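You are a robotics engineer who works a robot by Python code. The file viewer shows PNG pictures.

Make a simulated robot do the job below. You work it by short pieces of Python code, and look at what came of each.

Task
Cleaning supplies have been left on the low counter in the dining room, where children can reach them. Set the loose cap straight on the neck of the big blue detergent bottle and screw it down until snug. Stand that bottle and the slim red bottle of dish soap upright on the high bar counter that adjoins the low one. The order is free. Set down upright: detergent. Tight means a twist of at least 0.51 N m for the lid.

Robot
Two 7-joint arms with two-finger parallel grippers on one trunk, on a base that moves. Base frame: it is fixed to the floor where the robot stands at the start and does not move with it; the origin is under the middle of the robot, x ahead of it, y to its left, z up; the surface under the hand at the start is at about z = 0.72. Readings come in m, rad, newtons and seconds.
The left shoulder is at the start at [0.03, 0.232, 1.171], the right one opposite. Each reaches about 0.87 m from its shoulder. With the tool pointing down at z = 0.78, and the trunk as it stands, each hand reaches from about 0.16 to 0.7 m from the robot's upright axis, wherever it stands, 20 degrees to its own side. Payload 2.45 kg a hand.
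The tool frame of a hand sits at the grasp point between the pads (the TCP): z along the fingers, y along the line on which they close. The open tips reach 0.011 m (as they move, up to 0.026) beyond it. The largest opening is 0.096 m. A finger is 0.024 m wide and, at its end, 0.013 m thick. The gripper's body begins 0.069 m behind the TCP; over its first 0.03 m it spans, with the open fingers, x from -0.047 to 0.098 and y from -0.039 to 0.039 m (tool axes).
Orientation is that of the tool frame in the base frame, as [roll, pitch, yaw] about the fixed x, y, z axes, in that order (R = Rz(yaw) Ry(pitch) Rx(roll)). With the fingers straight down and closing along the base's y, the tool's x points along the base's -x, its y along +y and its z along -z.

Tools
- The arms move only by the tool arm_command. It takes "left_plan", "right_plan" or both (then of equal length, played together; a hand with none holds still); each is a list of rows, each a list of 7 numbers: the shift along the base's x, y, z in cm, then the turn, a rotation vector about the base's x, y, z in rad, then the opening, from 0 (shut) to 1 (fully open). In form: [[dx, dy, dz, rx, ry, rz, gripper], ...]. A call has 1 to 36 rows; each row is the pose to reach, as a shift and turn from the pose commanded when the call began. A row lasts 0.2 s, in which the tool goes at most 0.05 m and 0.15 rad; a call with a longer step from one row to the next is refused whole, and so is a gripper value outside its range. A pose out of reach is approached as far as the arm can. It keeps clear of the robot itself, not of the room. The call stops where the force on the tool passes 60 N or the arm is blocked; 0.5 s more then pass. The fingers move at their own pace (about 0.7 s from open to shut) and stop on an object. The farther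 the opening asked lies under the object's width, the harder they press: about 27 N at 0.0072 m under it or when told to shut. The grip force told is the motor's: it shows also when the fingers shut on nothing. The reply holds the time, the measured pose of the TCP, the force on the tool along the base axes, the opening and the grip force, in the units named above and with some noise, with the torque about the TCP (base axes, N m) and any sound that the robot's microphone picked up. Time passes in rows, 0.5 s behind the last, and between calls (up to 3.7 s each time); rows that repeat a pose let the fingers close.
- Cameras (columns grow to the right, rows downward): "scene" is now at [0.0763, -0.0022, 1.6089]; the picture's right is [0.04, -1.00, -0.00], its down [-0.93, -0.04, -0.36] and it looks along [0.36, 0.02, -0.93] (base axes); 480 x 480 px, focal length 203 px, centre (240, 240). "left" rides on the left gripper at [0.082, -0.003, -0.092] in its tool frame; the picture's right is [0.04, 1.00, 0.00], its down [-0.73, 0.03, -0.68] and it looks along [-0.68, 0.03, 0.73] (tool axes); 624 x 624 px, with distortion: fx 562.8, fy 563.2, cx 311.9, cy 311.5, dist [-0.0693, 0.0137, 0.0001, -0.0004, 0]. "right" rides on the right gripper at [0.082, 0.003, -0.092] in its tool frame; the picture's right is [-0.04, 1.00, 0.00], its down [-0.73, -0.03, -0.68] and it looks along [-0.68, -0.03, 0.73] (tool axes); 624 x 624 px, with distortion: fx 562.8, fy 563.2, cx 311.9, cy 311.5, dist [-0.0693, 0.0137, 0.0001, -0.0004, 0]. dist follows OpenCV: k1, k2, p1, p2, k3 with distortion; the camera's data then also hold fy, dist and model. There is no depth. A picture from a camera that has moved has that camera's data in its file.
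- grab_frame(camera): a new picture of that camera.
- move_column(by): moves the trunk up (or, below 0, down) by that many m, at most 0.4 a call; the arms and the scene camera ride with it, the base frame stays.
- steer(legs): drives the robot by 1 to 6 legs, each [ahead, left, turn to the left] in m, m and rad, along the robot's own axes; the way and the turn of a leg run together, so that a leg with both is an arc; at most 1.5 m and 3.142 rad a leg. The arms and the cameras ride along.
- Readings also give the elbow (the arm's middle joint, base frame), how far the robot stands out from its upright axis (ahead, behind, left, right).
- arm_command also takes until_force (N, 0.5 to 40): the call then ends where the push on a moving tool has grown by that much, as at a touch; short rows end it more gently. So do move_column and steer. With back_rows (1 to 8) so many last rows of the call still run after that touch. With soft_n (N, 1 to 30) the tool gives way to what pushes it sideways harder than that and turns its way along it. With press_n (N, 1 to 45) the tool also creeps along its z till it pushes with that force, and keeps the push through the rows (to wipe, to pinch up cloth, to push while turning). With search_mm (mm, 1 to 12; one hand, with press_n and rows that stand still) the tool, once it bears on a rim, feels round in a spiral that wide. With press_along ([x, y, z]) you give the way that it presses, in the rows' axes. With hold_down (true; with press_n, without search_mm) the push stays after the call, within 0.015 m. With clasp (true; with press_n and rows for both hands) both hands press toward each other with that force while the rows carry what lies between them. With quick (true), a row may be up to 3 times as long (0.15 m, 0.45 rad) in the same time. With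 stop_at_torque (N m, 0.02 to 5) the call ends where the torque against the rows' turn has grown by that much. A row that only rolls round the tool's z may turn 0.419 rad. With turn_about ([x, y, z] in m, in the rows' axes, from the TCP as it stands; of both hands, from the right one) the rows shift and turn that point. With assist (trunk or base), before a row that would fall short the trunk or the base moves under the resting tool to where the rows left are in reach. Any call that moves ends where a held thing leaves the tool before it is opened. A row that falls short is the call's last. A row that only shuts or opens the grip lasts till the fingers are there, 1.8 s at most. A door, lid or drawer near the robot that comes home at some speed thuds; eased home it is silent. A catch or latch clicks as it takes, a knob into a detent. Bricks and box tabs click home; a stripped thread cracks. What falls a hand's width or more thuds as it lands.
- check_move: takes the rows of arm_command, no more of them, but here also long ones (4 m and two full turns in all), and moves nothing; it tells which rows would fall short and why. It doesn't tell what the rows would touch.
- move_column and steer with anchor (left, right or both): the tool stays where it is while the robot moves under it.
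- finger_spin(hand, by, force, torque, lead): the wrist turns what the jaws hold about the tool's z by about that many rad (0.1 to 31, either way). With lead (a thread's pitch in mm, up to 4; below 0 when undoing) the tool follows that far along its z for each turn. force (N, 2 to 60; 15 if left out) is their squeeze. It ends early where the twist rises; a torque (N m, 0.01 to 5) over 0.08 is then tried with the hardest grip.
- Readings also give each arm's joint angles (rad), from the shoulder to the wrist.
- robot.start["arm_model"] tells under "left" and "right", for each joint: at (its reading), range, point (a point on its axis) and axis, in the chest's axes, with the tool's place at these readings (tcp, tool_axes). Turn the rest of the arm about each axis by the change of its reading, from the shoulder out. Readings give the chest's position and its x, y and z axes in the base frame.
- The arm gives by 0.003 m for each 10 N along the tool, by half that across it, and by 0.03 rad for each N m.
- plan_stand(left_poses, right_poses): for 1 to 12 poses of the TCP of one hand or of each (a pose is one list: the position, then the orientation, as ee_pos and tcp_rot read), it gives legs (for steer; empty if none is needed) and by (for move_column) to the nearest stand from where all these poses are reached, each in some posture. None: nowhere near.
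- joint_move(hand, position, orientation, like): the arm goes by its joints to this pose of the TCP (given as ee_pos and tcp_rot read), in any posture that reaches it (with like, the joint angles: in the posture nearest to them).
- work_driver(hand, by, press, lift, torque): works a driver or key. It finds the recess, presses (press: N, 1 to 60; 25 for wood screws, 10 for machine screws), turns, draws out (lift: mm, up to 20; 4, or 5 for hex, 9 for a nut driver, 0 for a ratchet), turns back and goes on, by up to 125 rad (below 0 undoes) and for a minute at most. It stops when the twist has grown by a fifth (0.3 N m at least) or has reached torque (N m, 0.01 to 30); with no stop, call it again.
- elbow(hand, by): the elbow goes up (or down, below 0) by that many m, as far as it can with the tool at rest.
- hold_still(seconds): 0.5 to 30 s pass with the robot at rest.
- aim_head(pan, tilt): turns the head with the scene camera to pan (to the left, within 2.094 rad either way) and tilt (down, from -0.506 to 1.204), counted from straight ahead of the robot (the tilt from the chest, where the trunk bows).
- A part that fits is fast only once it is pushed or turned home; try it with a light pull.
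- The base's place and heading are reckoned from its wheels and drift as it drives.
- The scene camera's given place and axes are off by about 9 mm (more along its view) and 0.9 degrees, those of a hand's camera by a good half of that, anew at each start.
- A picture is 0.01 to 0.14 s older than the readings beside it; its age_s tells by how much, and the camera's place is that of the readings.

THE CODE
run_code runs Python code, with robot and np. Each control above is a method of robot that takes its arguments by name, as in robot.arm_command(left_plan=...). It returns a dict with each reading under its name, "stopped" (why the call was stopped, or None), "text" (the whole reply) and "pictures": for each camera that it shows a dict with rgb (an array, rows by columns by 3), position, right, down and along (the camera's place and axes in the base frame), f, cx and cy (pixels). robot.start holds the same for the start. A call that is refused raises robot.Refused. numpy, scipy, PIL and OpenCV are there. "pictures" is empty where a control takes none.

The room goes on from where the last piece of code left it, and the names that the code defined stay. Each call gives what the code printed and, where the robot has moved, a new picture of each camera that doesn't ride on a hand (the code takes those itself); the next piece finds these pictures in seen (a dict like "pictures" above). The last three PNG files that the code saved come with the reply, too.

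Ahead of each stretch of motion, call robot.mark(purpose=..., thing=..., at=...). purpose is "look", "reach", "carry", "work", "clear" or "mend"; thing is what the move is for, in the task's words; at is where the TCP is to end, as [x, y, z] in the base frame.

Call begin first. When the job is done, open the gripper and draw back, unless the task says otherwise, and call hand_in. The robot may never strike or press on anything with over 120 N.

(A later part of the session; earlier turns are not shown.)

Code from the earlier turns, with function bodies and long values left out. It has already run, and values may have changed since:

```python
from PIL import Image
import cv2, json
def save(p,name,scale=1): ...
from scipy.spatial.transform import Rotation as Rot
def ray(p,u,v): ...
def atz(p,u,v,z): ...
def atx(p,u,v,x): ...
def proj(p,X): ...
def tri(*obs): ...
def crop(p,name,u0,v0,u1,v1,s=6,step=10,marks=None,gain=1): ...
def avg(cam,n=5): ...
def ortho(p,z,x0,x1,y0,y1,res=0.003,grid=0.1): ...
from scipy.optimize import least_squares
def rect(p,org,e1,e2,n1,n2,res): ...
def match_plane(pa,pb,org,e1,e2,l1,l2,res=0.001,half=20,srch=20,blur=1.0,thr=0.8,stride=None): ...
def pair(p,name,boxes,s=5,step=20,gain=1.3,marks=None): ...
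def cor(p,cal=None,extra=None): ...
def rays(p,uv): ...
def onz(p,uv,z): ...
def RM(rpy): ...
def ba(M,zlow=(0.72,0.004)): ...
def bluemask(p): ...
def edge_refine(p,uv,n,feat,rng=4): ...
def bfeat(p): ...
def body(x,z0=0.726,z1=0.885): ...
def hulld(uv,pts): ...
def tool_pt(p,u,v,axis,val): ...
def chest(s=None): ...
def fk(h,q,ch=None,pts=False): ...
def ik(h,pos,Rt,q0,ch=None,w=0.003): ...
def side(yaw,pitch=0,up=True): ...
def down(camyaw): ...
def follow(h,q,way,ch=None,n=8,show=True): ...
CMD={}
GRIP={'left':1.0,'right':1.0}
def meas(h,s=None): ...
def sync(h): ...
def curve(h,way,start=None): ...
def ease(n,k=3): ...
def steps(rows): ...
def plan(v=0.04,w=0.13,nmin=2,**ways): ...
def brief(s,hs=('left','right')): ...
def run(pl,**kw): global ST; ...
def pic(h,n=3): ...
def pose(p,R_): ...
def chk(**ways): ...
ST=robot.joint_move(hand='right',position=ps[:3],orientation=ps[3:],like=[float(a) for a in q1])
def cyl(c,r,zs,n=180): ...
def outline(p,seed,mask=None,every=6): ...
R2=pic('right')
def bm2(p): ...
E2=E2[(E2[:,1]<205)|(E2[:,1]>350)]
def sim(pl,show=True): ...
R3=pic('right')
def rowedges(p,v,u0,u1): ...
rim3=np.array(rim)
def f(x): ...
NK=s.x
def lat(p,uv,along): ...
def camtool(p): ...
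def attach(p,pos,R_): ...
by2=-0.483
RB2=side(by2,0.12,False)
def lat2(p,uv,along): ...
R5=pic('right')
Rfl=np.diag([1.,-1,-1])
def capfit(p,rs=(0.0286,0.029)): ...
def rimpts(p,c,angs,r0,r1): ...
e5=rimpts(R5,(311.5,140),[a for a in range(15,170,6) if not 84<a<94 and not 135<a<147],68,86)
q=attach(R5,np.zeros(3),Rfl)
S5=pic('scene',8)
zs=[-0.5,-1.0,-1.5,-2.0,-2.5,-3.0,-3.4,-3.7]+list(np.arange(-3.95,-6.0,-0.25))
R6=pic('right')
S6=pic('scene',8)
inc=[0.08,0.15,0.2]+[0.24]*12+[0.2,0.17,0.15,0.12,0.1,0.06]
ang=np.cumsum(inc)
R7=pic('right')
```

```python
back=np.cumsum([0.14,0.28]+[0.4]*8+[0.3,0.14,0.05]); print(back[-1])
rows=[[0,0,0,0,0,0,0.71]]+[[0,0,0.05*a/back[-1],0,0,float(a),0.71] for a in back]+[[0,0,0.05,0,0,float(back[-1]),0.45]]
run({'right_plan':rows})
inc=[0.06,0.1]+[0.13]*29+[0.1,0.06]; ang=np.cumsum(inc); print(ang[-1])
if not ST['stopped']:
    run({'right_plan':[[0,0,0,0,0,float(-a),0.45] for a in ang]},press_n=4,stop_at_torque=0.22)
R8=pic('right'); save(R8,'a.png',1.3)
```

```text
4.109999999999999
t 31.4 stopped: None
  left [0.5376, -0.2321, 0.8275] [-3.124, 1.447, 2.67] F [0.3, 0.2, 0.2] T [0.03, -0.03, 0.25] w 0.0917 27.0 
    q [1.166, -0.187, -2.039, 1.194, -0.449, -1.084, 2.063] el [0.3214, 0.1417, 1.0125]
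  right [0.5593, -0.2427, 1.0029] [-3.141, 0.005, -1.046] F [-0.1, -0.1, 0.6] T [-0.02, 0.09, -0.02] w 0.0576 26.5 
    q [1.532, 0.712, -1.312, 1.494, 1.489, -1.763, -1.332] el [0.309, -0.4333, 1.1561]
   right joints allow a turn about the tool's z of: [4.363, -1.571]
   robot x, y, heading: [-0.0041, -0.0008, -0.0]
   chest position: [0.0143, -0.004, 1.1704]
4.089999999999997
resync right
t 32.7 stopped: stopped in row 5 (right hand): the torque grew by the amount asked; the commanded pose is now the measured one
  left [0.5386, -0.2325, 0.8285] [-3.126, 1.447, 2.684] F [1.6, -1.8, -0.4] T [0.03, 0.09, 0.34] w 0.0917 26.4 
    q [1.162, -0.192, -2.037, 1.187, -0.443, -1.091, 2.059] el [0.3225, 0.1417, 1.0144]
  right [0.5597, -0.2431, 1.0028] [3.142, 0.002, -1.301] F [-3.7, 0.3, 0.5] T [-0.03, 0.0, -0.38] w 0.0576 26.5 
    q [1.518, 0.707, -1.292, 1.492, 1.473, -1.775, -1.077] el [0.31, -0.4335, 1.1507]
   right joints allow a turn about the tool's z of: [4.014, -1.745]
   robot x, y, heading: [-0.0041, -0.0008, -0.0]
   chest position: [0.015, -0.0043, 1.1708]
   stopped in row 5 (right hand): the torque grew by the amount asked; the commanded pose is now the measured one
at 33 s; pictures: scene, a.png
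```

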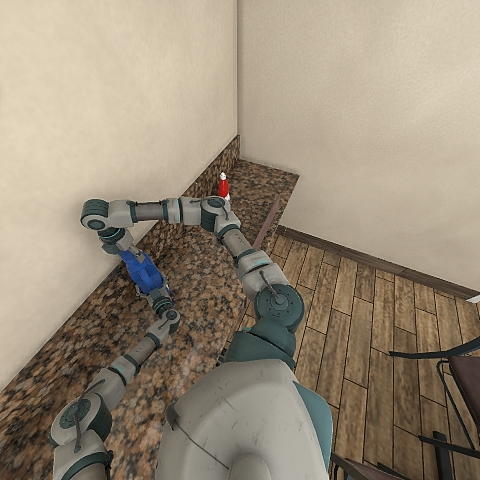

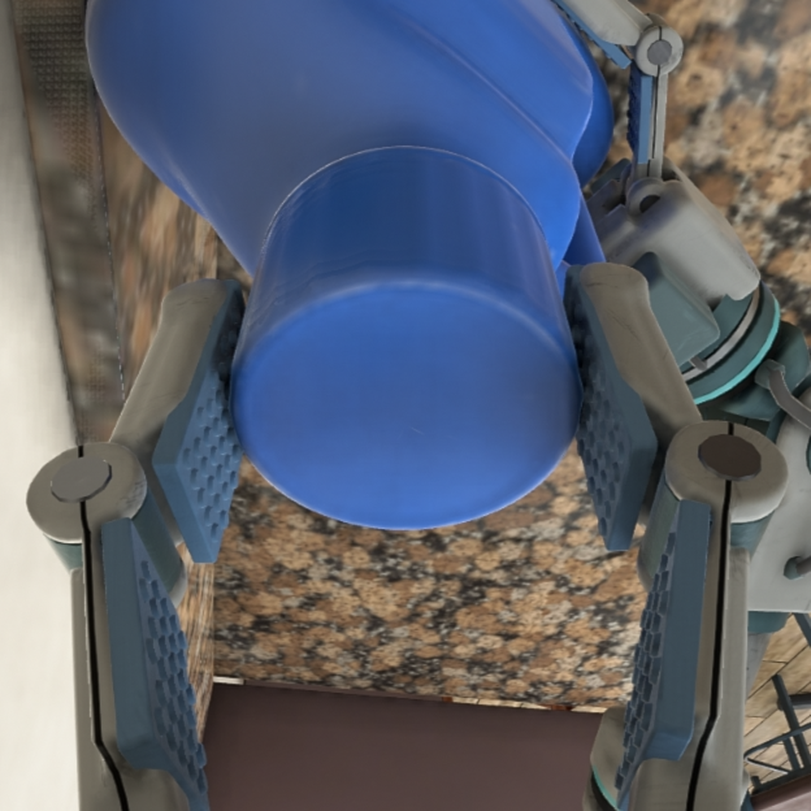

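```python
def captop(p,rot=0,z=0.0065):
    q=attach(p,np.zeros(3),Rfl); c,s_=np.cos(rot),np.sin(rot)
    e1=np.array([c,s_,0]);e2=np.array([-s_,c,0])
    im,_=rect(q,np.array([0,0,z])-0.03*(e1+e2),e1,e2,400,400,0.00015)
    d=cv2.GaussianBlur(im,(0,0),1)-cv2.GaussianBlur(im,(0,0),10)
    return np.clip(128+d*25,0,255).astype(np.uint8)
R8=pic('right',10)
Image.fromarray(np.hstack([captop(R6),captop(R7),captop(R8,-4.11)])).save('a.png')
```

```text
at 33 s; pictures: a.png
```

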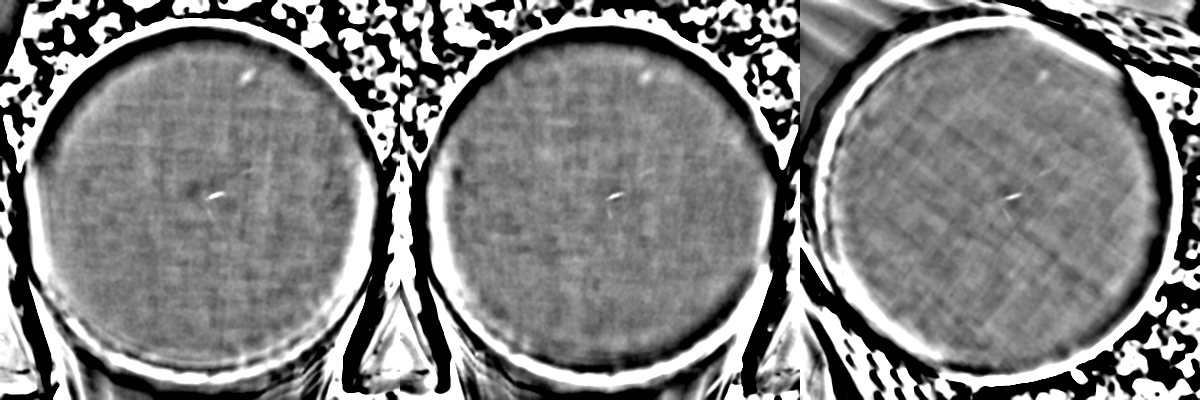

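```python
run({'right_plan':[[0,0,0,0,0,float(-a),0.45] for a in (0.03,0.06,0.085,0.11,0.13)]},stop_at_torque=1.2)
```

```text
t 34.0 stopped: None
  left [0.5373, -0.231, 0.8284] [-3.119, 1.448, 2.669] F [1.9, 2.5, -0.2] T [-0.04, 0.1, -0.38] w 0.0917 27.0 
    q [1.171, -0.182, -2.04, 1.199, -0.454, -1.073, 2.068] el [0.3238, 0.1443, 1.0149]
  right [0.5598, -0.2422, 1.0028] [-3.139, 0.002, -1.398] F [-3.1, -1.2, -0.4] T [-0.02, 0.0, 0.55] w 0.0576 27.2 
    q [1.515, 0.707, -1.285, 1.494, 1.47, -1.778, -0.979] el [0.3084, -0.4325, 1.1485]
   right joints allow a turn about the tool's z of: [4.014, -1.92]
   robot x, y, heading: [-0.0041, -0.0008, -0.0]
   chest position: [0.0151, -0.0039, 1.1709]
at 34 s; pictures: scene
```

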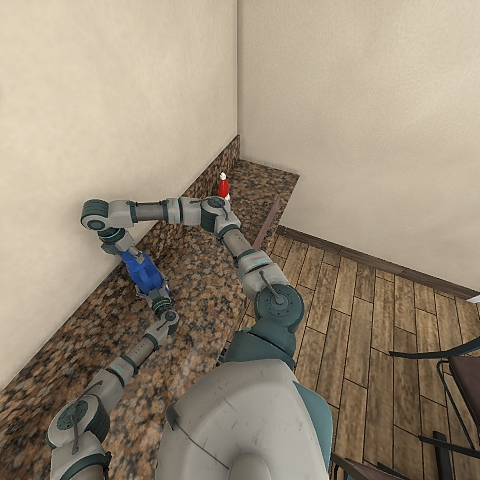

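```python
run({'right_plan':[[0,0,0,0,0,float(-a),0.45] for a in (0.03,0.06,0.09,0.115)]},stop_at_torque=0.5)
R9=pic('right',10)
Image.fromarray(np.hstack([captop(R7),captop(R8,-4.11),captop(R9,-4.11)])).save('a.png'); save(R9,'b.png',1.3)
```

```text
t 35.1 stopped: None
  left [0.5373, -0.231, 0.8283] [-3.125, 1.448, 2.659] F [2.4, 2.2, -1.1] T [-0.03, -0.02, -0.37] w 0.0917 27.6 
    q [1.171, -0.182, -2.042, 1.199, -0.454, -1.07, 2.07] el [0.3238, 0.1443, 1.0149]
  right [0.5597, -0.2428, 1.0028] [3.138, 0.002, -1.517] F [-2.3, -2.5, 2.0] T [-0.03, 0.01, 0.52] w 0.057 27.0 
    q [1.51, 0.707, -1.278, 1.492, 1.466, -1.782, -0.862] el [0.311, -0.4312, 1.1491]
   right joints allow a turn about the tool's z of: [3.84, -2.094]
   robot x, y, heading: [-0.0041, -0.0008, -0.0]
   chest position: [0.015, -0.0034, 1.1697]
at 35 s; pictures: scene, a.png, b.png
```

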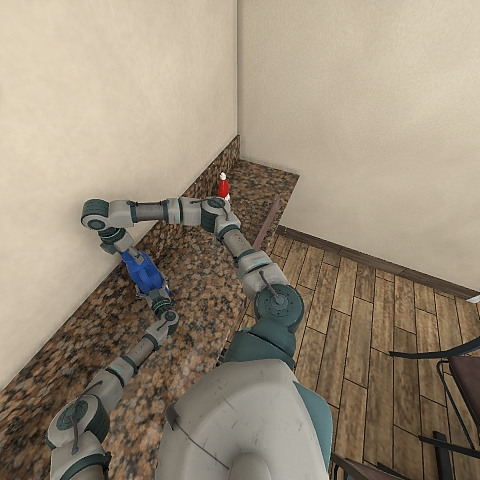

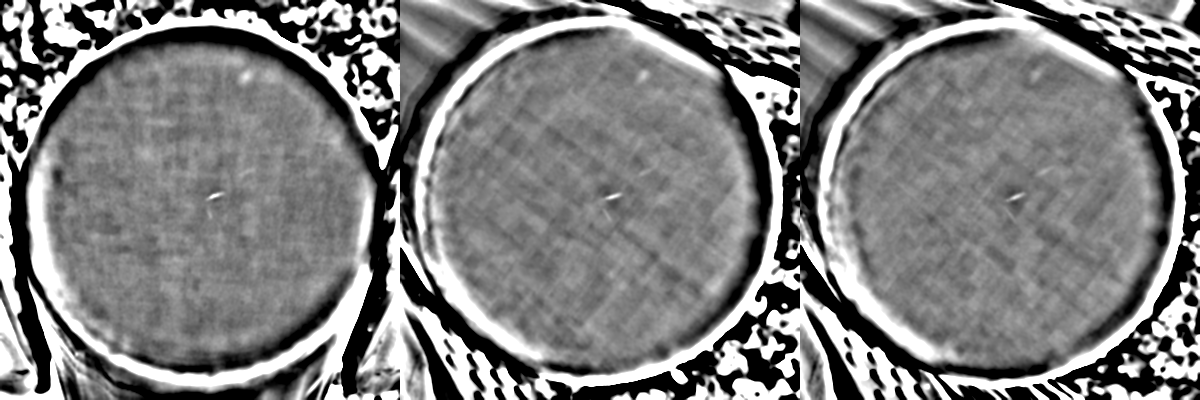

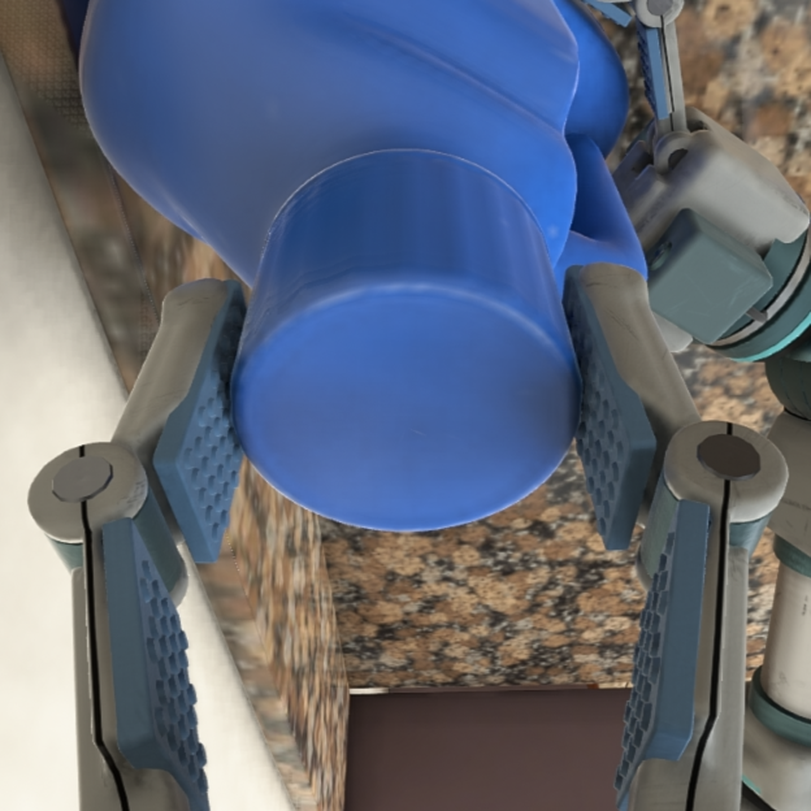

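```python
run({'right_plan':[[0,0,0,0,0,float(-a),0.0] for a in (0.03,0.06,0.09,0.12,0.15,0.18)]},stop_at_torque=0.35)
R10=pic('right',10)
Image.fromarray(np.hstack([captop(R8,-4.11),captop(R9,-4.11),captop(R10,-4.11)])).save('a.png')
```

```text
t 37.8 stopped: None
  left [0.5373, -0.2313, 0.8284] [-3.128, 1.447, 2.645] F [2.4, 2.3, 0.2] T [-0.1, 0.05, -0.82] w 0.0917 26.7 
    q [1.175, -0.178, -2.044, 1.201, -0.457, -1.061, 2.07] el [0.3237, 0.1443, 1.0162]
  right [0.5596, -0.2424, 1.0028] [3.14, 0.0, -1.684] F [-0.8, -0.1, 1.7] T [0.03, -0.02, 0.87] w 0.0569 26.5 
    q [1.503, 0.705, -1.267, 1.492, 1.461, -1.789, -0.695] el [0.3092, -0.4334, 1.1488]
   right joints allow a turn about the tool's z of: [3.665, -2.269]
   robot x, y, heading: [-0.0041, -0.0008, -0.0]
   chest position: [0.0155, -0.0023, 1.1718]
at 38 s; pictures: scene, a.png
```

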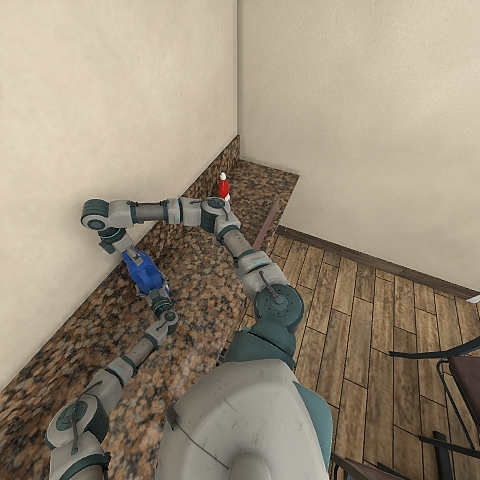

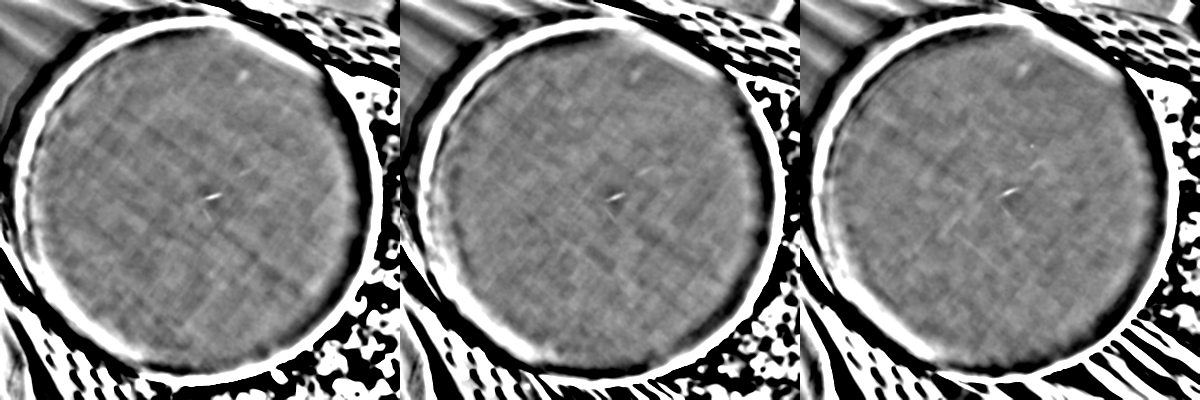

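```python
qL=np.array(ST['left_joint angles']); qR=np.array(ST['right_joint angles'])
GL=CMD['left'][0].copy(); print(GL,CMD['right'][0])
follow('left',qL,[(GL+[-0.012,0.006,0.02],RB2),([0.50,-0.12,0.98],side(-0.4,0.12,False)),([0.50,0.1,1.09],side(-0.3,0.12,False)),([0.50,0.3,1.12],side(0.0,0.12,False)),([0.48,0.55,1.12],side(0.2,0.12,False)),([0.42,0.78,1.10],side(0.6,0.12,False)),([0.42,0.78,1.066],side(0.6,0.12,False))])
print()
cp,cR=chest()
q=follow('right',qR,[([0.555,-0.25,1.06],down(np.radians(263))),([0.50,-0.43,1.05],side(-1.6,1.1,True)),([0.52,-0.50,0.87],side(-1.53,0.25,True))])
q=follow('right',q,[([0.545,-0.868,0.83],side(-1.53,0.25,True)),([0.48,-0.8,1.05],side(-1.2,0.25,True)),([0.50,-0.5,1.14],side(0,0.25,True)),([0.45,-0.2,1.14],side(1.0,0.25,True))],ch=(cp+[0,-0.25,0],cR))
q=follow('right',q,[([0.38,0.57,1.12],side(1.3,0.25,True)),([0.38,0.57,1.07],side(1.3,0.25,True))],ch=(cp+[0,0.2,0],Rot.from_euler('z',0.2).as_matrix()@cR))
```

```text
[ 0.5386 -0.2306  0.829 ] [ 0.5597 -0.2431  1.0028]
left [ 0.5266 -0.2246  0.849 ] [ 1.2  -0.16 -2.03  1.29 -0.42 -1.13  2.02] 0.0 0.0 elbow [0.3308 0.1518 1.0222]
left [ 0.5  -0.12  0.98] [ 1.43  0.16 -1.91  1.93 -0.23 -1.42  1.83] 0.0 0.0 elbow [0.3672 0.2588 1.0985]
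left [0.5  0.1  1.09] [ 1.71  0.84 -1.89  2.43 -0.09 -1.28  1.75] 0.0 0.0 elbow [0.2816 0.4703 1.1848]
left [0.5  0.3  1.12] [ 1.83  1.38 -1.91  2.48  0.   -1.09  1.63] 0.0 0.0 elbow [0.1233 0.5656 1.1809]
left [0.48 0.55 1.12] [ 1.82  1.85 -1.81  2.14  0.15 -0.5   1.38] 0.0 0.0 elbow [-0.0331  0.5715  1.151 ]
left [0.42 0.78 1.1 ] [ 1.85  1.91 -1.85  1.68  0.11 -0.39  1.41] 0.0 0.0 elbow [-0.0518  0.5668  1.1431]
left [0.42  0.78  1.066] [ 1.99  1.92 -2.03  1.66 -0.06 -0.38  1.53] 0.0 0.0 elbow [-0.0498  0.5653  1.1258]

right [ 0.555 -0.25   1.06 ] [ 1.58  0.71 -1.24  1.46  1.51 -1.88 -0.71] 0.0 0.0 elbow [ 0.3113 -0.432   1.1729]
right [ 0.5  -0.43  1.05] [ 1.68  1.01 -1.48  1.68  1.23 -2.   -0.99] 0.0 0.0 elbow [ 0.2378 -0.5066  1.1881]
right [ 0.52 -0.5   0.87] [ 1.37  0.76 -1.96  1.39  0.51 -1.94 -0.79] 0.0 0.0 elbow [ 0.2897 -0.446   1.0961]
right [ 0.545 -0.868  0.83 ] [ 1.29  0.74 -1.98  0.97  0.47 -1.55 -0.89] 0.0 0.0 elbow [ 0.2838 -0.6934  1.0724]
right [ 0.48 -0.8   1.05] [ 1.78  1.26 -1.97  2.01  0.28 -1.86 -1.22] 0.0 0.0 elbow [ 0.1623 -0.7997  1.1815]
right [ 0.5  -0.5   1.14] [ 1.96  1.21 -1.87  2.49  0.33 -1.25 -1.57] 0.0 0.0 elbow [ 0.1746 -0.7917  1.2143]
right [ 0.45 -0.2   1.14] [ 1.9   0.7  -1.81  2.28  0.32 -0.54 -1.64] 0.0 0.0029 elbow [ 0.3036 -0.68    1.2437]
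right [0.38 0.57 1.12] [ 1.79  0.   -1.74  1.74  0.31 -0.6  -1.6 ] 0.0 0.0 elbow [0.4028 0.0732 1.2267]
right [0.38 0.57 1.07] [ 1.66 -0.   -1.76  1.73  0.17 -0.61 -1.59] 0.0 0.0 elbow [0.4066 0.0751 1.1817]
at 38 s; pictures: none, as the robot has not moved
```

```python
robot.mark(purpose='clear',thing='loose cap',at=[0.49,-0.45,1.04])
p0,R0=CMD['right']; GRIP['right']=0.75
pl=plan(right=[(p0+[-0.001,-0.002,0.04],R0,0.85),([0.54,-0.30,1.07],side(-1.68,1.45,True),0.95),([0.49,-0.45,1.04],side(-1.58,1.05,True),1.0)])
pl['right_plan']=[[0,0,0,0,0,0,0.75]]+pl['right_plan']
print(robot.check_move(**pl)['text'])
run(pl)
S7=pic('scene',8); crop(S7,'a.png',100,230,190,320,9); L6=pic('left')
```

```text
every row is in reach
t 41.3 stopped: None
  left [0.5386, -0.2308, 0.8281] [-3.124, 1.445, 2.67] F [-0.6, 0.0, 0.1] T [-0.05, 0.14, -0.27] w 0.0917 27.2 
    q [1.176, -0.185, -2.044, 1.203, -0.442, -1.087, 2.066] el [0.3237, 0.1417, 1.0134]
  right [0.4908, -0.4503, 1.0405] [3.132, -0.525, -1.566] F [-0.6, 0.1, -0.7] T [0.01, -0.01, 0.0] w 0.0947 0.0 
    q [1.892, 1.054, -1.772, 1.74, 1.281, -1.904, -0.976] el [0.2216, -0.5151, 1.2179]
   right joints allow a turn about the tool's z of: [4.014, -1.92]
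   robot x, y, heading: [-0.0041, -0.0008, -0.0]
   chest position: [0.0146, -0.0044, 1.1689]
at 41 s; pictures: scene, a.png
```

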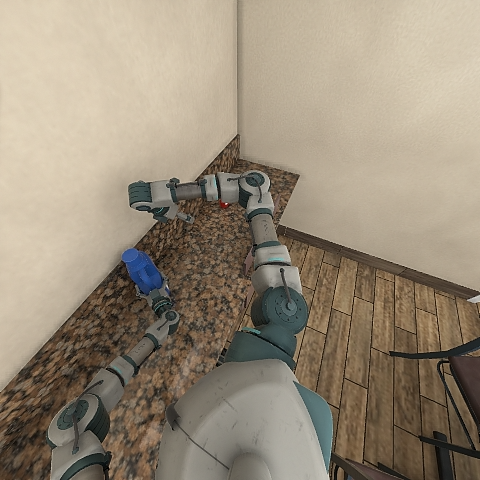

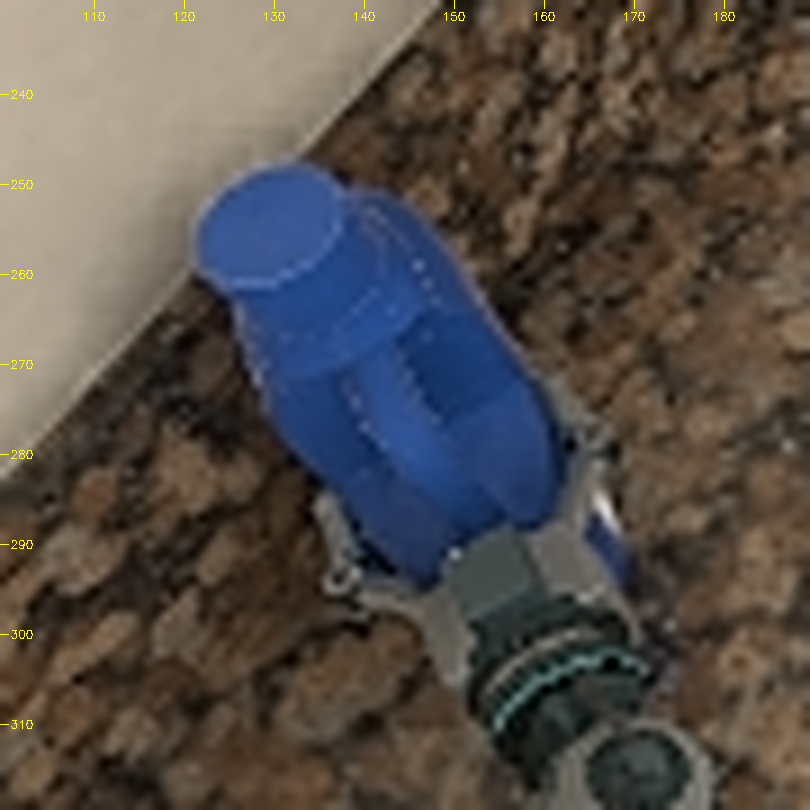

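```python
robot.mark(purpose='carry',thing='big blue detergent bottle',at=[0.42,0.78,1.066])
GRIP['left']=0.0
run(plan(v=0.01,left=[(GL+[-0.002,0.001,0.008],RB2),(GL+[-0.012,0.006,0.025],RB2)]))
L7=pic('left'); Image.fromarray(np.hstack([L6['rgb'],L7['rgb']])).save('a.png')
```

```text
t 43.3 stopped: None
  left [0.5251, -0.2258, 0.8536] [-3.114, 1.447, 2.682] F [-0.7, 0.1, -17.8] T [0.11, 0.21, 0.02] w 0.0917 26.3 
    q [1.213, -0.133, -2.009, 1.354, -0.412, -1.157, 1.997] el [0.3341, 0.1581, 1.0244]
  right [0.4908, -0.4507, 1.0393] [3.132, -0.524, -1.565] F [-0.8, 0.5, -0.7] T [0.0, 0.01, 0.01] w 0.0947 0.0 
    q [1.894, 1.058, -1.772, 1.745, 1.281, -1.906, -0.972] el [0.2188, -0.5166, 1.2168]
   left joints allow a turn about the tool's z of: [5.411, -2.094]
   robot x, y, heading: [-0.0041, -0.0008, -0.0]
   chest position: [0.0184, -0.0049, 1.1673]
at 43 s; pictures: scene, a.png
```

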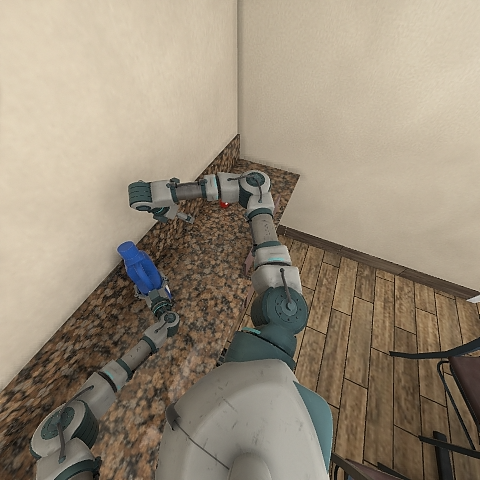

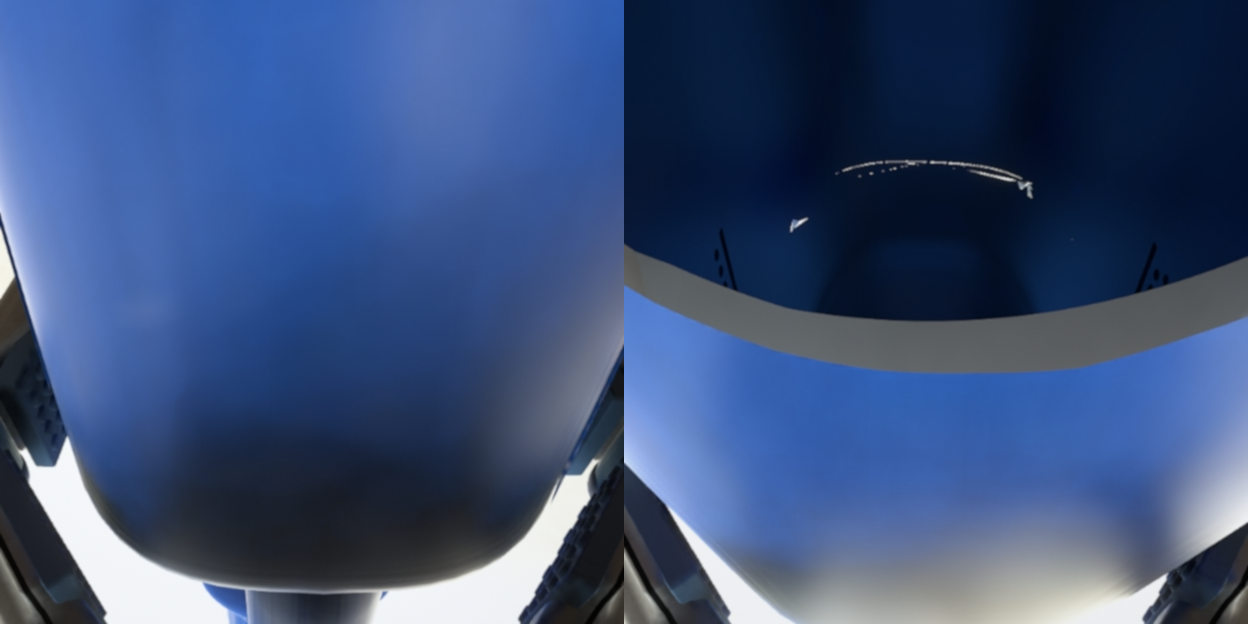

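```python
S8=pic('scene',10)
def bottle_pts():
    B=body([0,0,0,0.082,0.046,3.2],0.0,0.113)
    return np.vstack([B[::5],cyl([0,0],0.028,[0.286],30)])
def place(pts,tcp,yaw,tilt,piv=0.0,dz=0):
    # bottle frame: x along the approach, origin at the bottom centre; TCP at (-0.0225,0,0.105)
    pv=np.array([-0.0225+piv,0,0.105])
    Q=(pts-pv)@Rot.from_euler('y',tilt).as_matrix().T+[piv,0,dz]
    return Q@Rot.from_euler('z',yaw).as_matrix().T+tcp
ims=[]
for p,tp,tl in((S7,L6['tp'],0),(S8,L7['tp'],0.15)):
    W=place(bottle_pts(),tp,by2-0.01,tl); print(W[:,2].min(),W[:,0].max())
    crop(p,'/tmp/t.png',105,230,180,320,8,marks=proj(cor(p),W),gain=1.3); ims.append(np.array(Image.open('/tmp/t.png')))
Image.fromarray(np.hstack(ims)).save('a.png')
import os; os.remove('/tmp/t.png')
save(L7,'b.png',1.5)
```

```text
0.7231 0.6389190644182314
0.7341627519732244 0.6254949614678955
at 43 s; pictures: a.png, b.png
```

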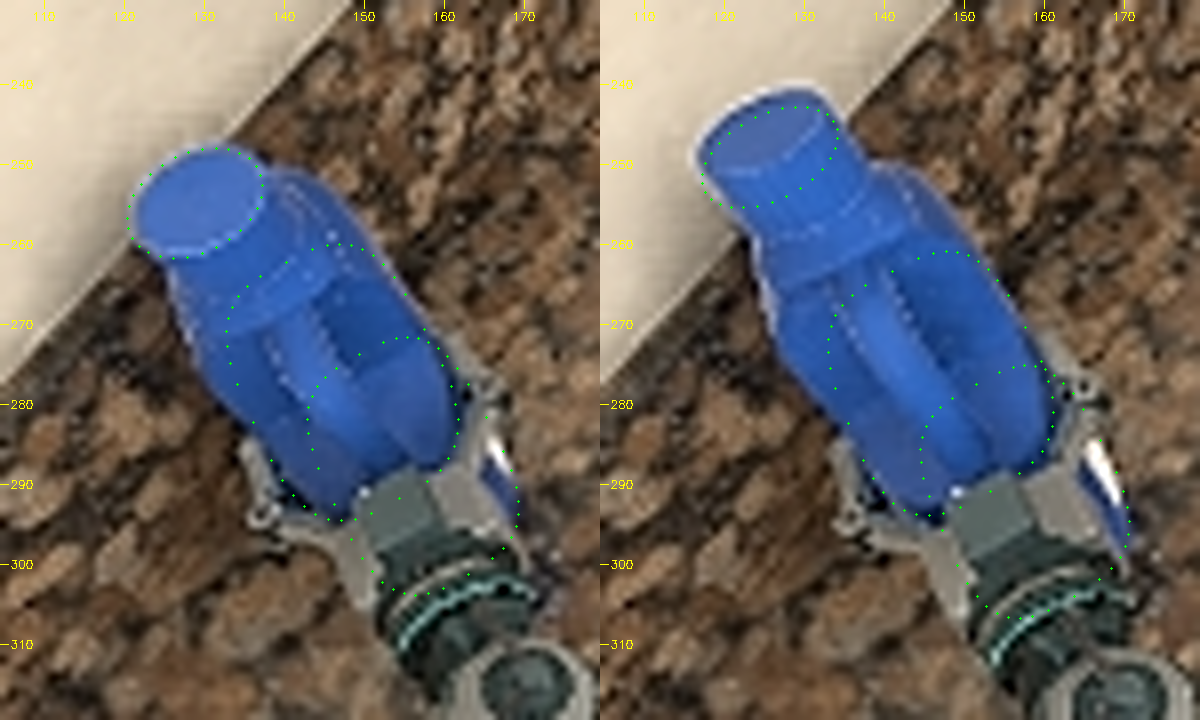

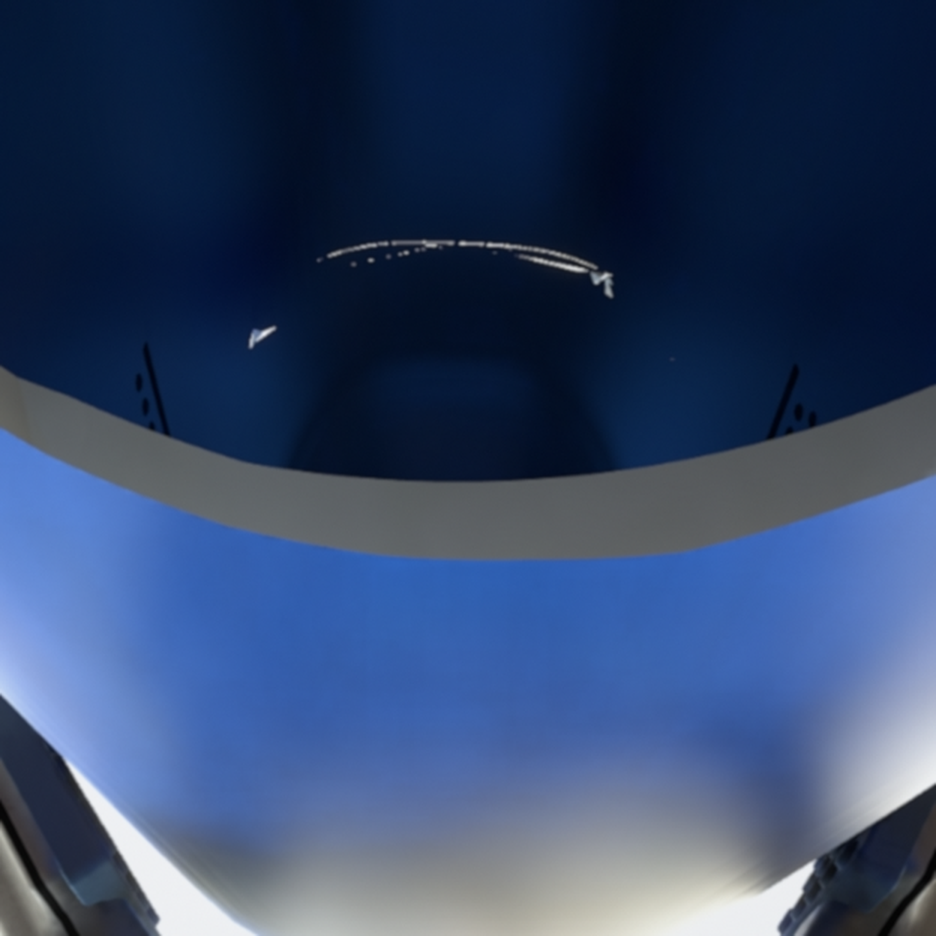

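```python
run(plan(v=0.01,left=[(GL+[-0.03,0.025,0.045],RB2)]))
L8=pic('left'); Image.fromarray(np.hstack([L7['rgb'],L8['rgb']])).save('a.png')
S9=pic('scene',10)
W=place(bottle_pts(),L8['tp'],by2-0.01,0.25,0.011); print(W[:,2].min())
crop(S9,'b.png',105,230,190,330,8,marks=proj(cor(S9),W),gain=1.3)
```

```text
t 44.8 stopped: None
  left [0.5073, -0.2059, 0.873] [-3.114, 1.445, 2.682] F [-0.8, 0.4, -17.6] T [0.12, 0.19, 0.0] w 0.0917 25.9 
    q [1.25, -0.07, -2.005, 1.517, -0.389, -1.237, 1.958] el [0.3422, 0.1816, 1.0376]
  right [0.4909, -0.4506, 1.0391] [3.132, -0.524, -1.565] F [-0.2, -0.5, -0.6] T [0.01, 0.0, 0.0] w 0.0947 0.1 
    q [1.89, 1.056, -1.773, 1.745, 1.279, -1.904, -0.972] el [0.2188, -0.5173, 1.217]
   left joints allow a turn about the tool's z of: [5.411, -2.269]
   robot x, y, heading: [-0.0041, -0.0008, -0.0]
   chest position: [0.0157, -0.0046, 1.171]
0.7481319255300845
at 45 s; pictures: scene, a.png, b.png
```

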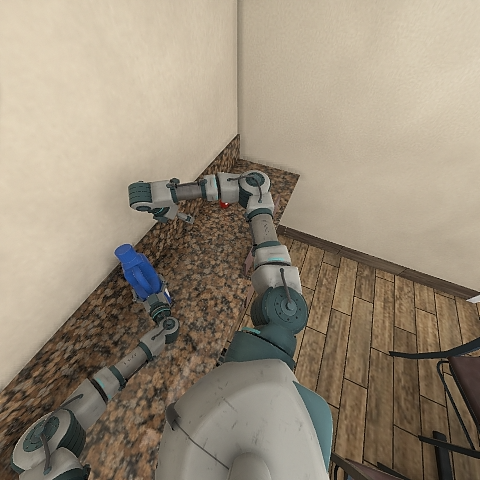

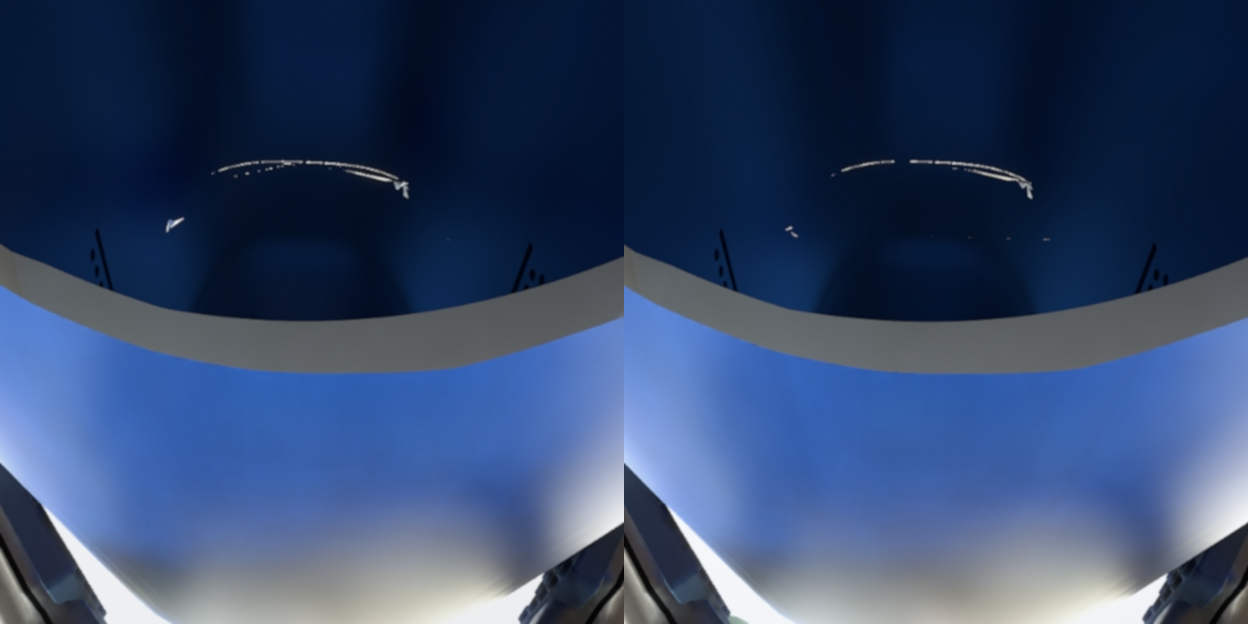

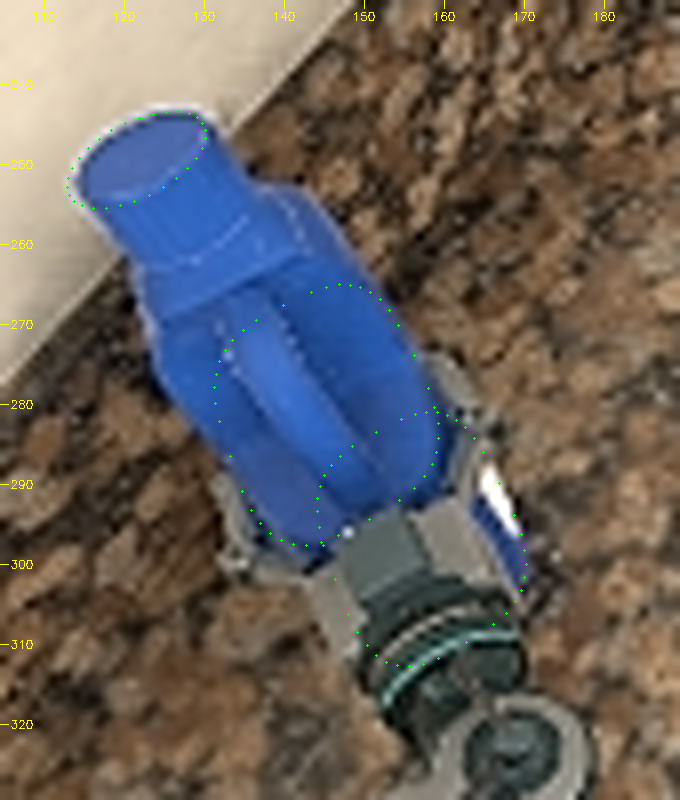

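```python
def ease(n,k=None):
    k=k or EK
    v=np.minimum(1,np.minimum(np.arange(1,n+1),np.arange(n,0,-1))/k); return np.clip(np.cumsum(v)/v.sum(),0,1)
EK=5
PY=0.45; RP=side(PY,0.04,False); PB=np.array([0.39,0.77,1.115])
pl=plan(v=0.037,left=[([0.47,-0.08,0.96],side(-0.5,0.09,False)),([0.48,0.1,1.06],side(-0.5,0.05,False)),([0.475,0.3,1.125],side(-0.4,0.04,False)),([0.44,0.55,1.135],side(0.0,0.04,False)),(PB,RP)])
print(len(pl['left_plan']),robot.check_move(**pl)['text'])
q=np.array(ST['left_joint angles'])
BP=np.vstack([body([0,0,0,0.082,0.046,3.2],0.0,0.19)[::5],cyl([0,0],0.029,[0.29],30)])
for i,e in enumerate(pl['left_plan']):
    e=np.array(e); p=CMD['left'][0]+e[:3]/100; R_=Rot.from_rotvec(e[3:6]).as_matrix()@CMD['left'][1]
    q,err=ik('left',p,R_,q); J=fk('left',q,pts=True)[2]
    W=place(BP,p,np.arctan2(R_[1,2],R_[0,2]),0.28,0.011)
    if i%2==0: print(i,p.round(3),q.round(2),'elb',J[3].round(3),'splash gap',(0.635-0.033*W[:,1]-W[:,0]).min().round(3),'low',W[:,2].min().round(3),'ymax',W[:,1].max().round(3))
```

```text
34 every row is in reach
0 [ 0.506 -0.2    0.878] [ 1.25 -0.06 -2.01  1.52 -0.39 -1.24  1.96] elb [0.345 0.183 1.037] splash gap 0.018 low 0.751 ymax -0.135
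2 [ 0.493 -0.173  0.898] [ 1.29  0.02 -2.01  1.68 -0.39 -1.3   1.93] elb [0.353 0.212 1.049] splash gap 0.03 low 0.771 ymax -0.107
4 [ 0.476 -0.123  0.933] [ 1.36  0.17 -2.01  1.93 -0.4  -1.37  1.9 ] elb [0.36  0.264 1.072] splash gap 0.047 low 0.806 ymax -0.056
6 [ 0.47  -0.065  0.97 ] [ 1.45  0.35 -2.02  2.13 -0.4  -1.37  1.89] elb [0.356 0.324 1.102] splash gap 0.05 low 0.843 ymax 0.002
8 [ 0.474 -0.005  1.006] [ 1.55  0.55 -2.04  2.28 -0.41 -1.3   1.9 ] elb [0.336 0.388 1.135] splash gap 0.044 low 0.879 ymax 0.062
10 [0.479 0.057 1.04 ] [ 1.65  0.78 -2.06  2.39 -0.43 -1.16  1.91] elb [0.295 0.454 1.165] splash gap 0.038 low 0.914 ymax 0.124
12 [0.48  0.121 1.069] [ 1.75  1.03 -2.09  2.45 -0.44 -0.96  1.91] elb [0.231 0.513 1.183] splash gap 0.034 low 0.942 ymax 0.187
14 [0.479 0.187 1.096] [ 1.86  1.29 -2.1   2.47 -0.4  -0.73  1.88] elb [0.152 0.554 1.185] splash gap 0.032 low 0.969 ymax 0.252
16 [0.477 0.254 1.118] [ 1.94  1.53 -2.08  2.44 -0.29 -0.5   1.77] elb [0.076 0.573 1.171] splash gap 0.031 low 0.991 ymax 0.317
18 [0.474 0.322 1.127] [ 1.93  1.71 -1.99  2.38 -0.15 -0.3   1.62] elb [0.018 0.575 1.155] splash gap 0.03 low 1.0 ymax 0.383
20 [0.466 0.392 1.131] [ 1.82  1.83 -1.85  2.31 -0.05 -0.19  1.53] elb [-0.026  0.57   1.151] splash gap 0.033 low 1.004 ymax 0.448
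22 [0.456 0.462 1.134] [ 1.75  1.93 -1.77  2.23 -0.01 -0.14  1.51] elb [-0.059  0.563  1.154] splash gap 0.04 low 1.007 ymax 0.513
24 [0.443 0.531 1.135] [ 1.72  1.99 -1.73  2.14 -0.   -0.12  1.51] elb [-0.081  0.557  1.155] splash gap 0.05 low 1.008 ymax 0.578
26 [0.431 0.6   1.134] [ 1.72  2.03 -1.72  2.03  0.   -0.1   1.51] elb [-0.092  0.553  1.155] splash gap 0.06 low 1.007 ymax 0.652
28 [0.416 0.668 1.128] [ 1.75  2.04 -1.75  1.91 -0.01 -0.1   1.51] elb [-0.095  0.551  1.15 ] splash gap 0.073 low 1.002 ymax 0.731
30 [0.401 0.729 1.121] [ 1.8   2.04 -1.79  1.78 -0.02 -0.12  1.51] elb [-0.093  0.551  1.142] splash gap 0.088 low 0.994 ymax 0.803
32 [0.392 0.763 1.116] [ 1.84  2.03 -1.82  1.71 -0.04 -0.13  1.51] elb [-0.088  0.553  1.138] splash gap 0.097 low 0.989 ymax 0.843
at 45 s; pictures: scene
```

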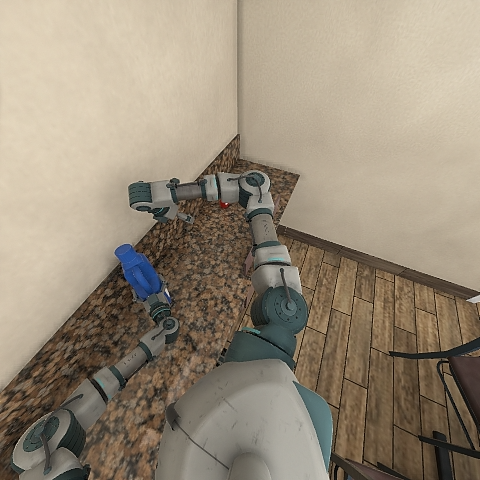

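```python
PY=0.7; RP=side(PY,0.04,False); PB=np.array([0.41,0.78,1.12])
pl=plan(v=0.037,left=[([0.47,-0.08,0.96],side(-0.5,0.09,False)),([0.48,0.1,1.055],side(-0.5,0.05,False)),([0.477,0.3,1.125],side(-0.3,0.04,False)),([0.445,0.55,1.138],side(0.25,0.04,False)),(PB,RP)])
t=robot.check_move(**pl)['text']; print(len(pl['left_plan']),t)
assert t.startswith('every row')
ST=robot.aim_head(pan=0.75,tilt=1.0)
S10=pic('scene',6); save(S10,'a.png',2.2)
run(pl)
L9=pic('left'); Image.fromarray(np.hstack([L8['rgb'],L9['rgb']])).save('b.png')
S11=pic('scene',10)
W=place(bottle_pts(),L9['tp'],PY,0.2,0.011); uv=proj(cor(S11),W); c=uv.mean(0).astype(int)
crop(S11,'c.png',c[0]-50,c[1]-60,c[0]+50,c[1]+40,9,marks=uv,gain=1.2)
```

```text
34 every row is in reach
t 54.5 stopped: None
  left [0.4091, 0.7841, 1.1179] [-2.951, 1.523, -2.258] F [0.7, -0.1, -17.3] T [-0.13, 0.19, 0.01] w 0.0917 26.3 
    q [1.997, 1.955, -1.909, 1.756, 0.016, -0.522, 1.429] el [-0.0618, 0.5582, 1.1218]
  right [0.4901, -0.4464, 1.0416] [3.134, -0.527, -1.566] F [-0.2, 0.0, 0.1] T [-0.03, -0.02, 0.0] w 0.0947 0.1 
    q [1.883, 1.063, -1.775, 1.733, 1.276, -1.89, -0.986] el [0.2187, -0.518, 1.2149]
   left joints allow a turn about the tool's z of: [6.283, -2.618]
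   robot x, y, heading: [-0.0041, -0.0008, -0.0]
   chest position: [0.0139, 0.0049, 1.1711]
at 54 s; pictures: scene, a.png, b.png, c.png
```

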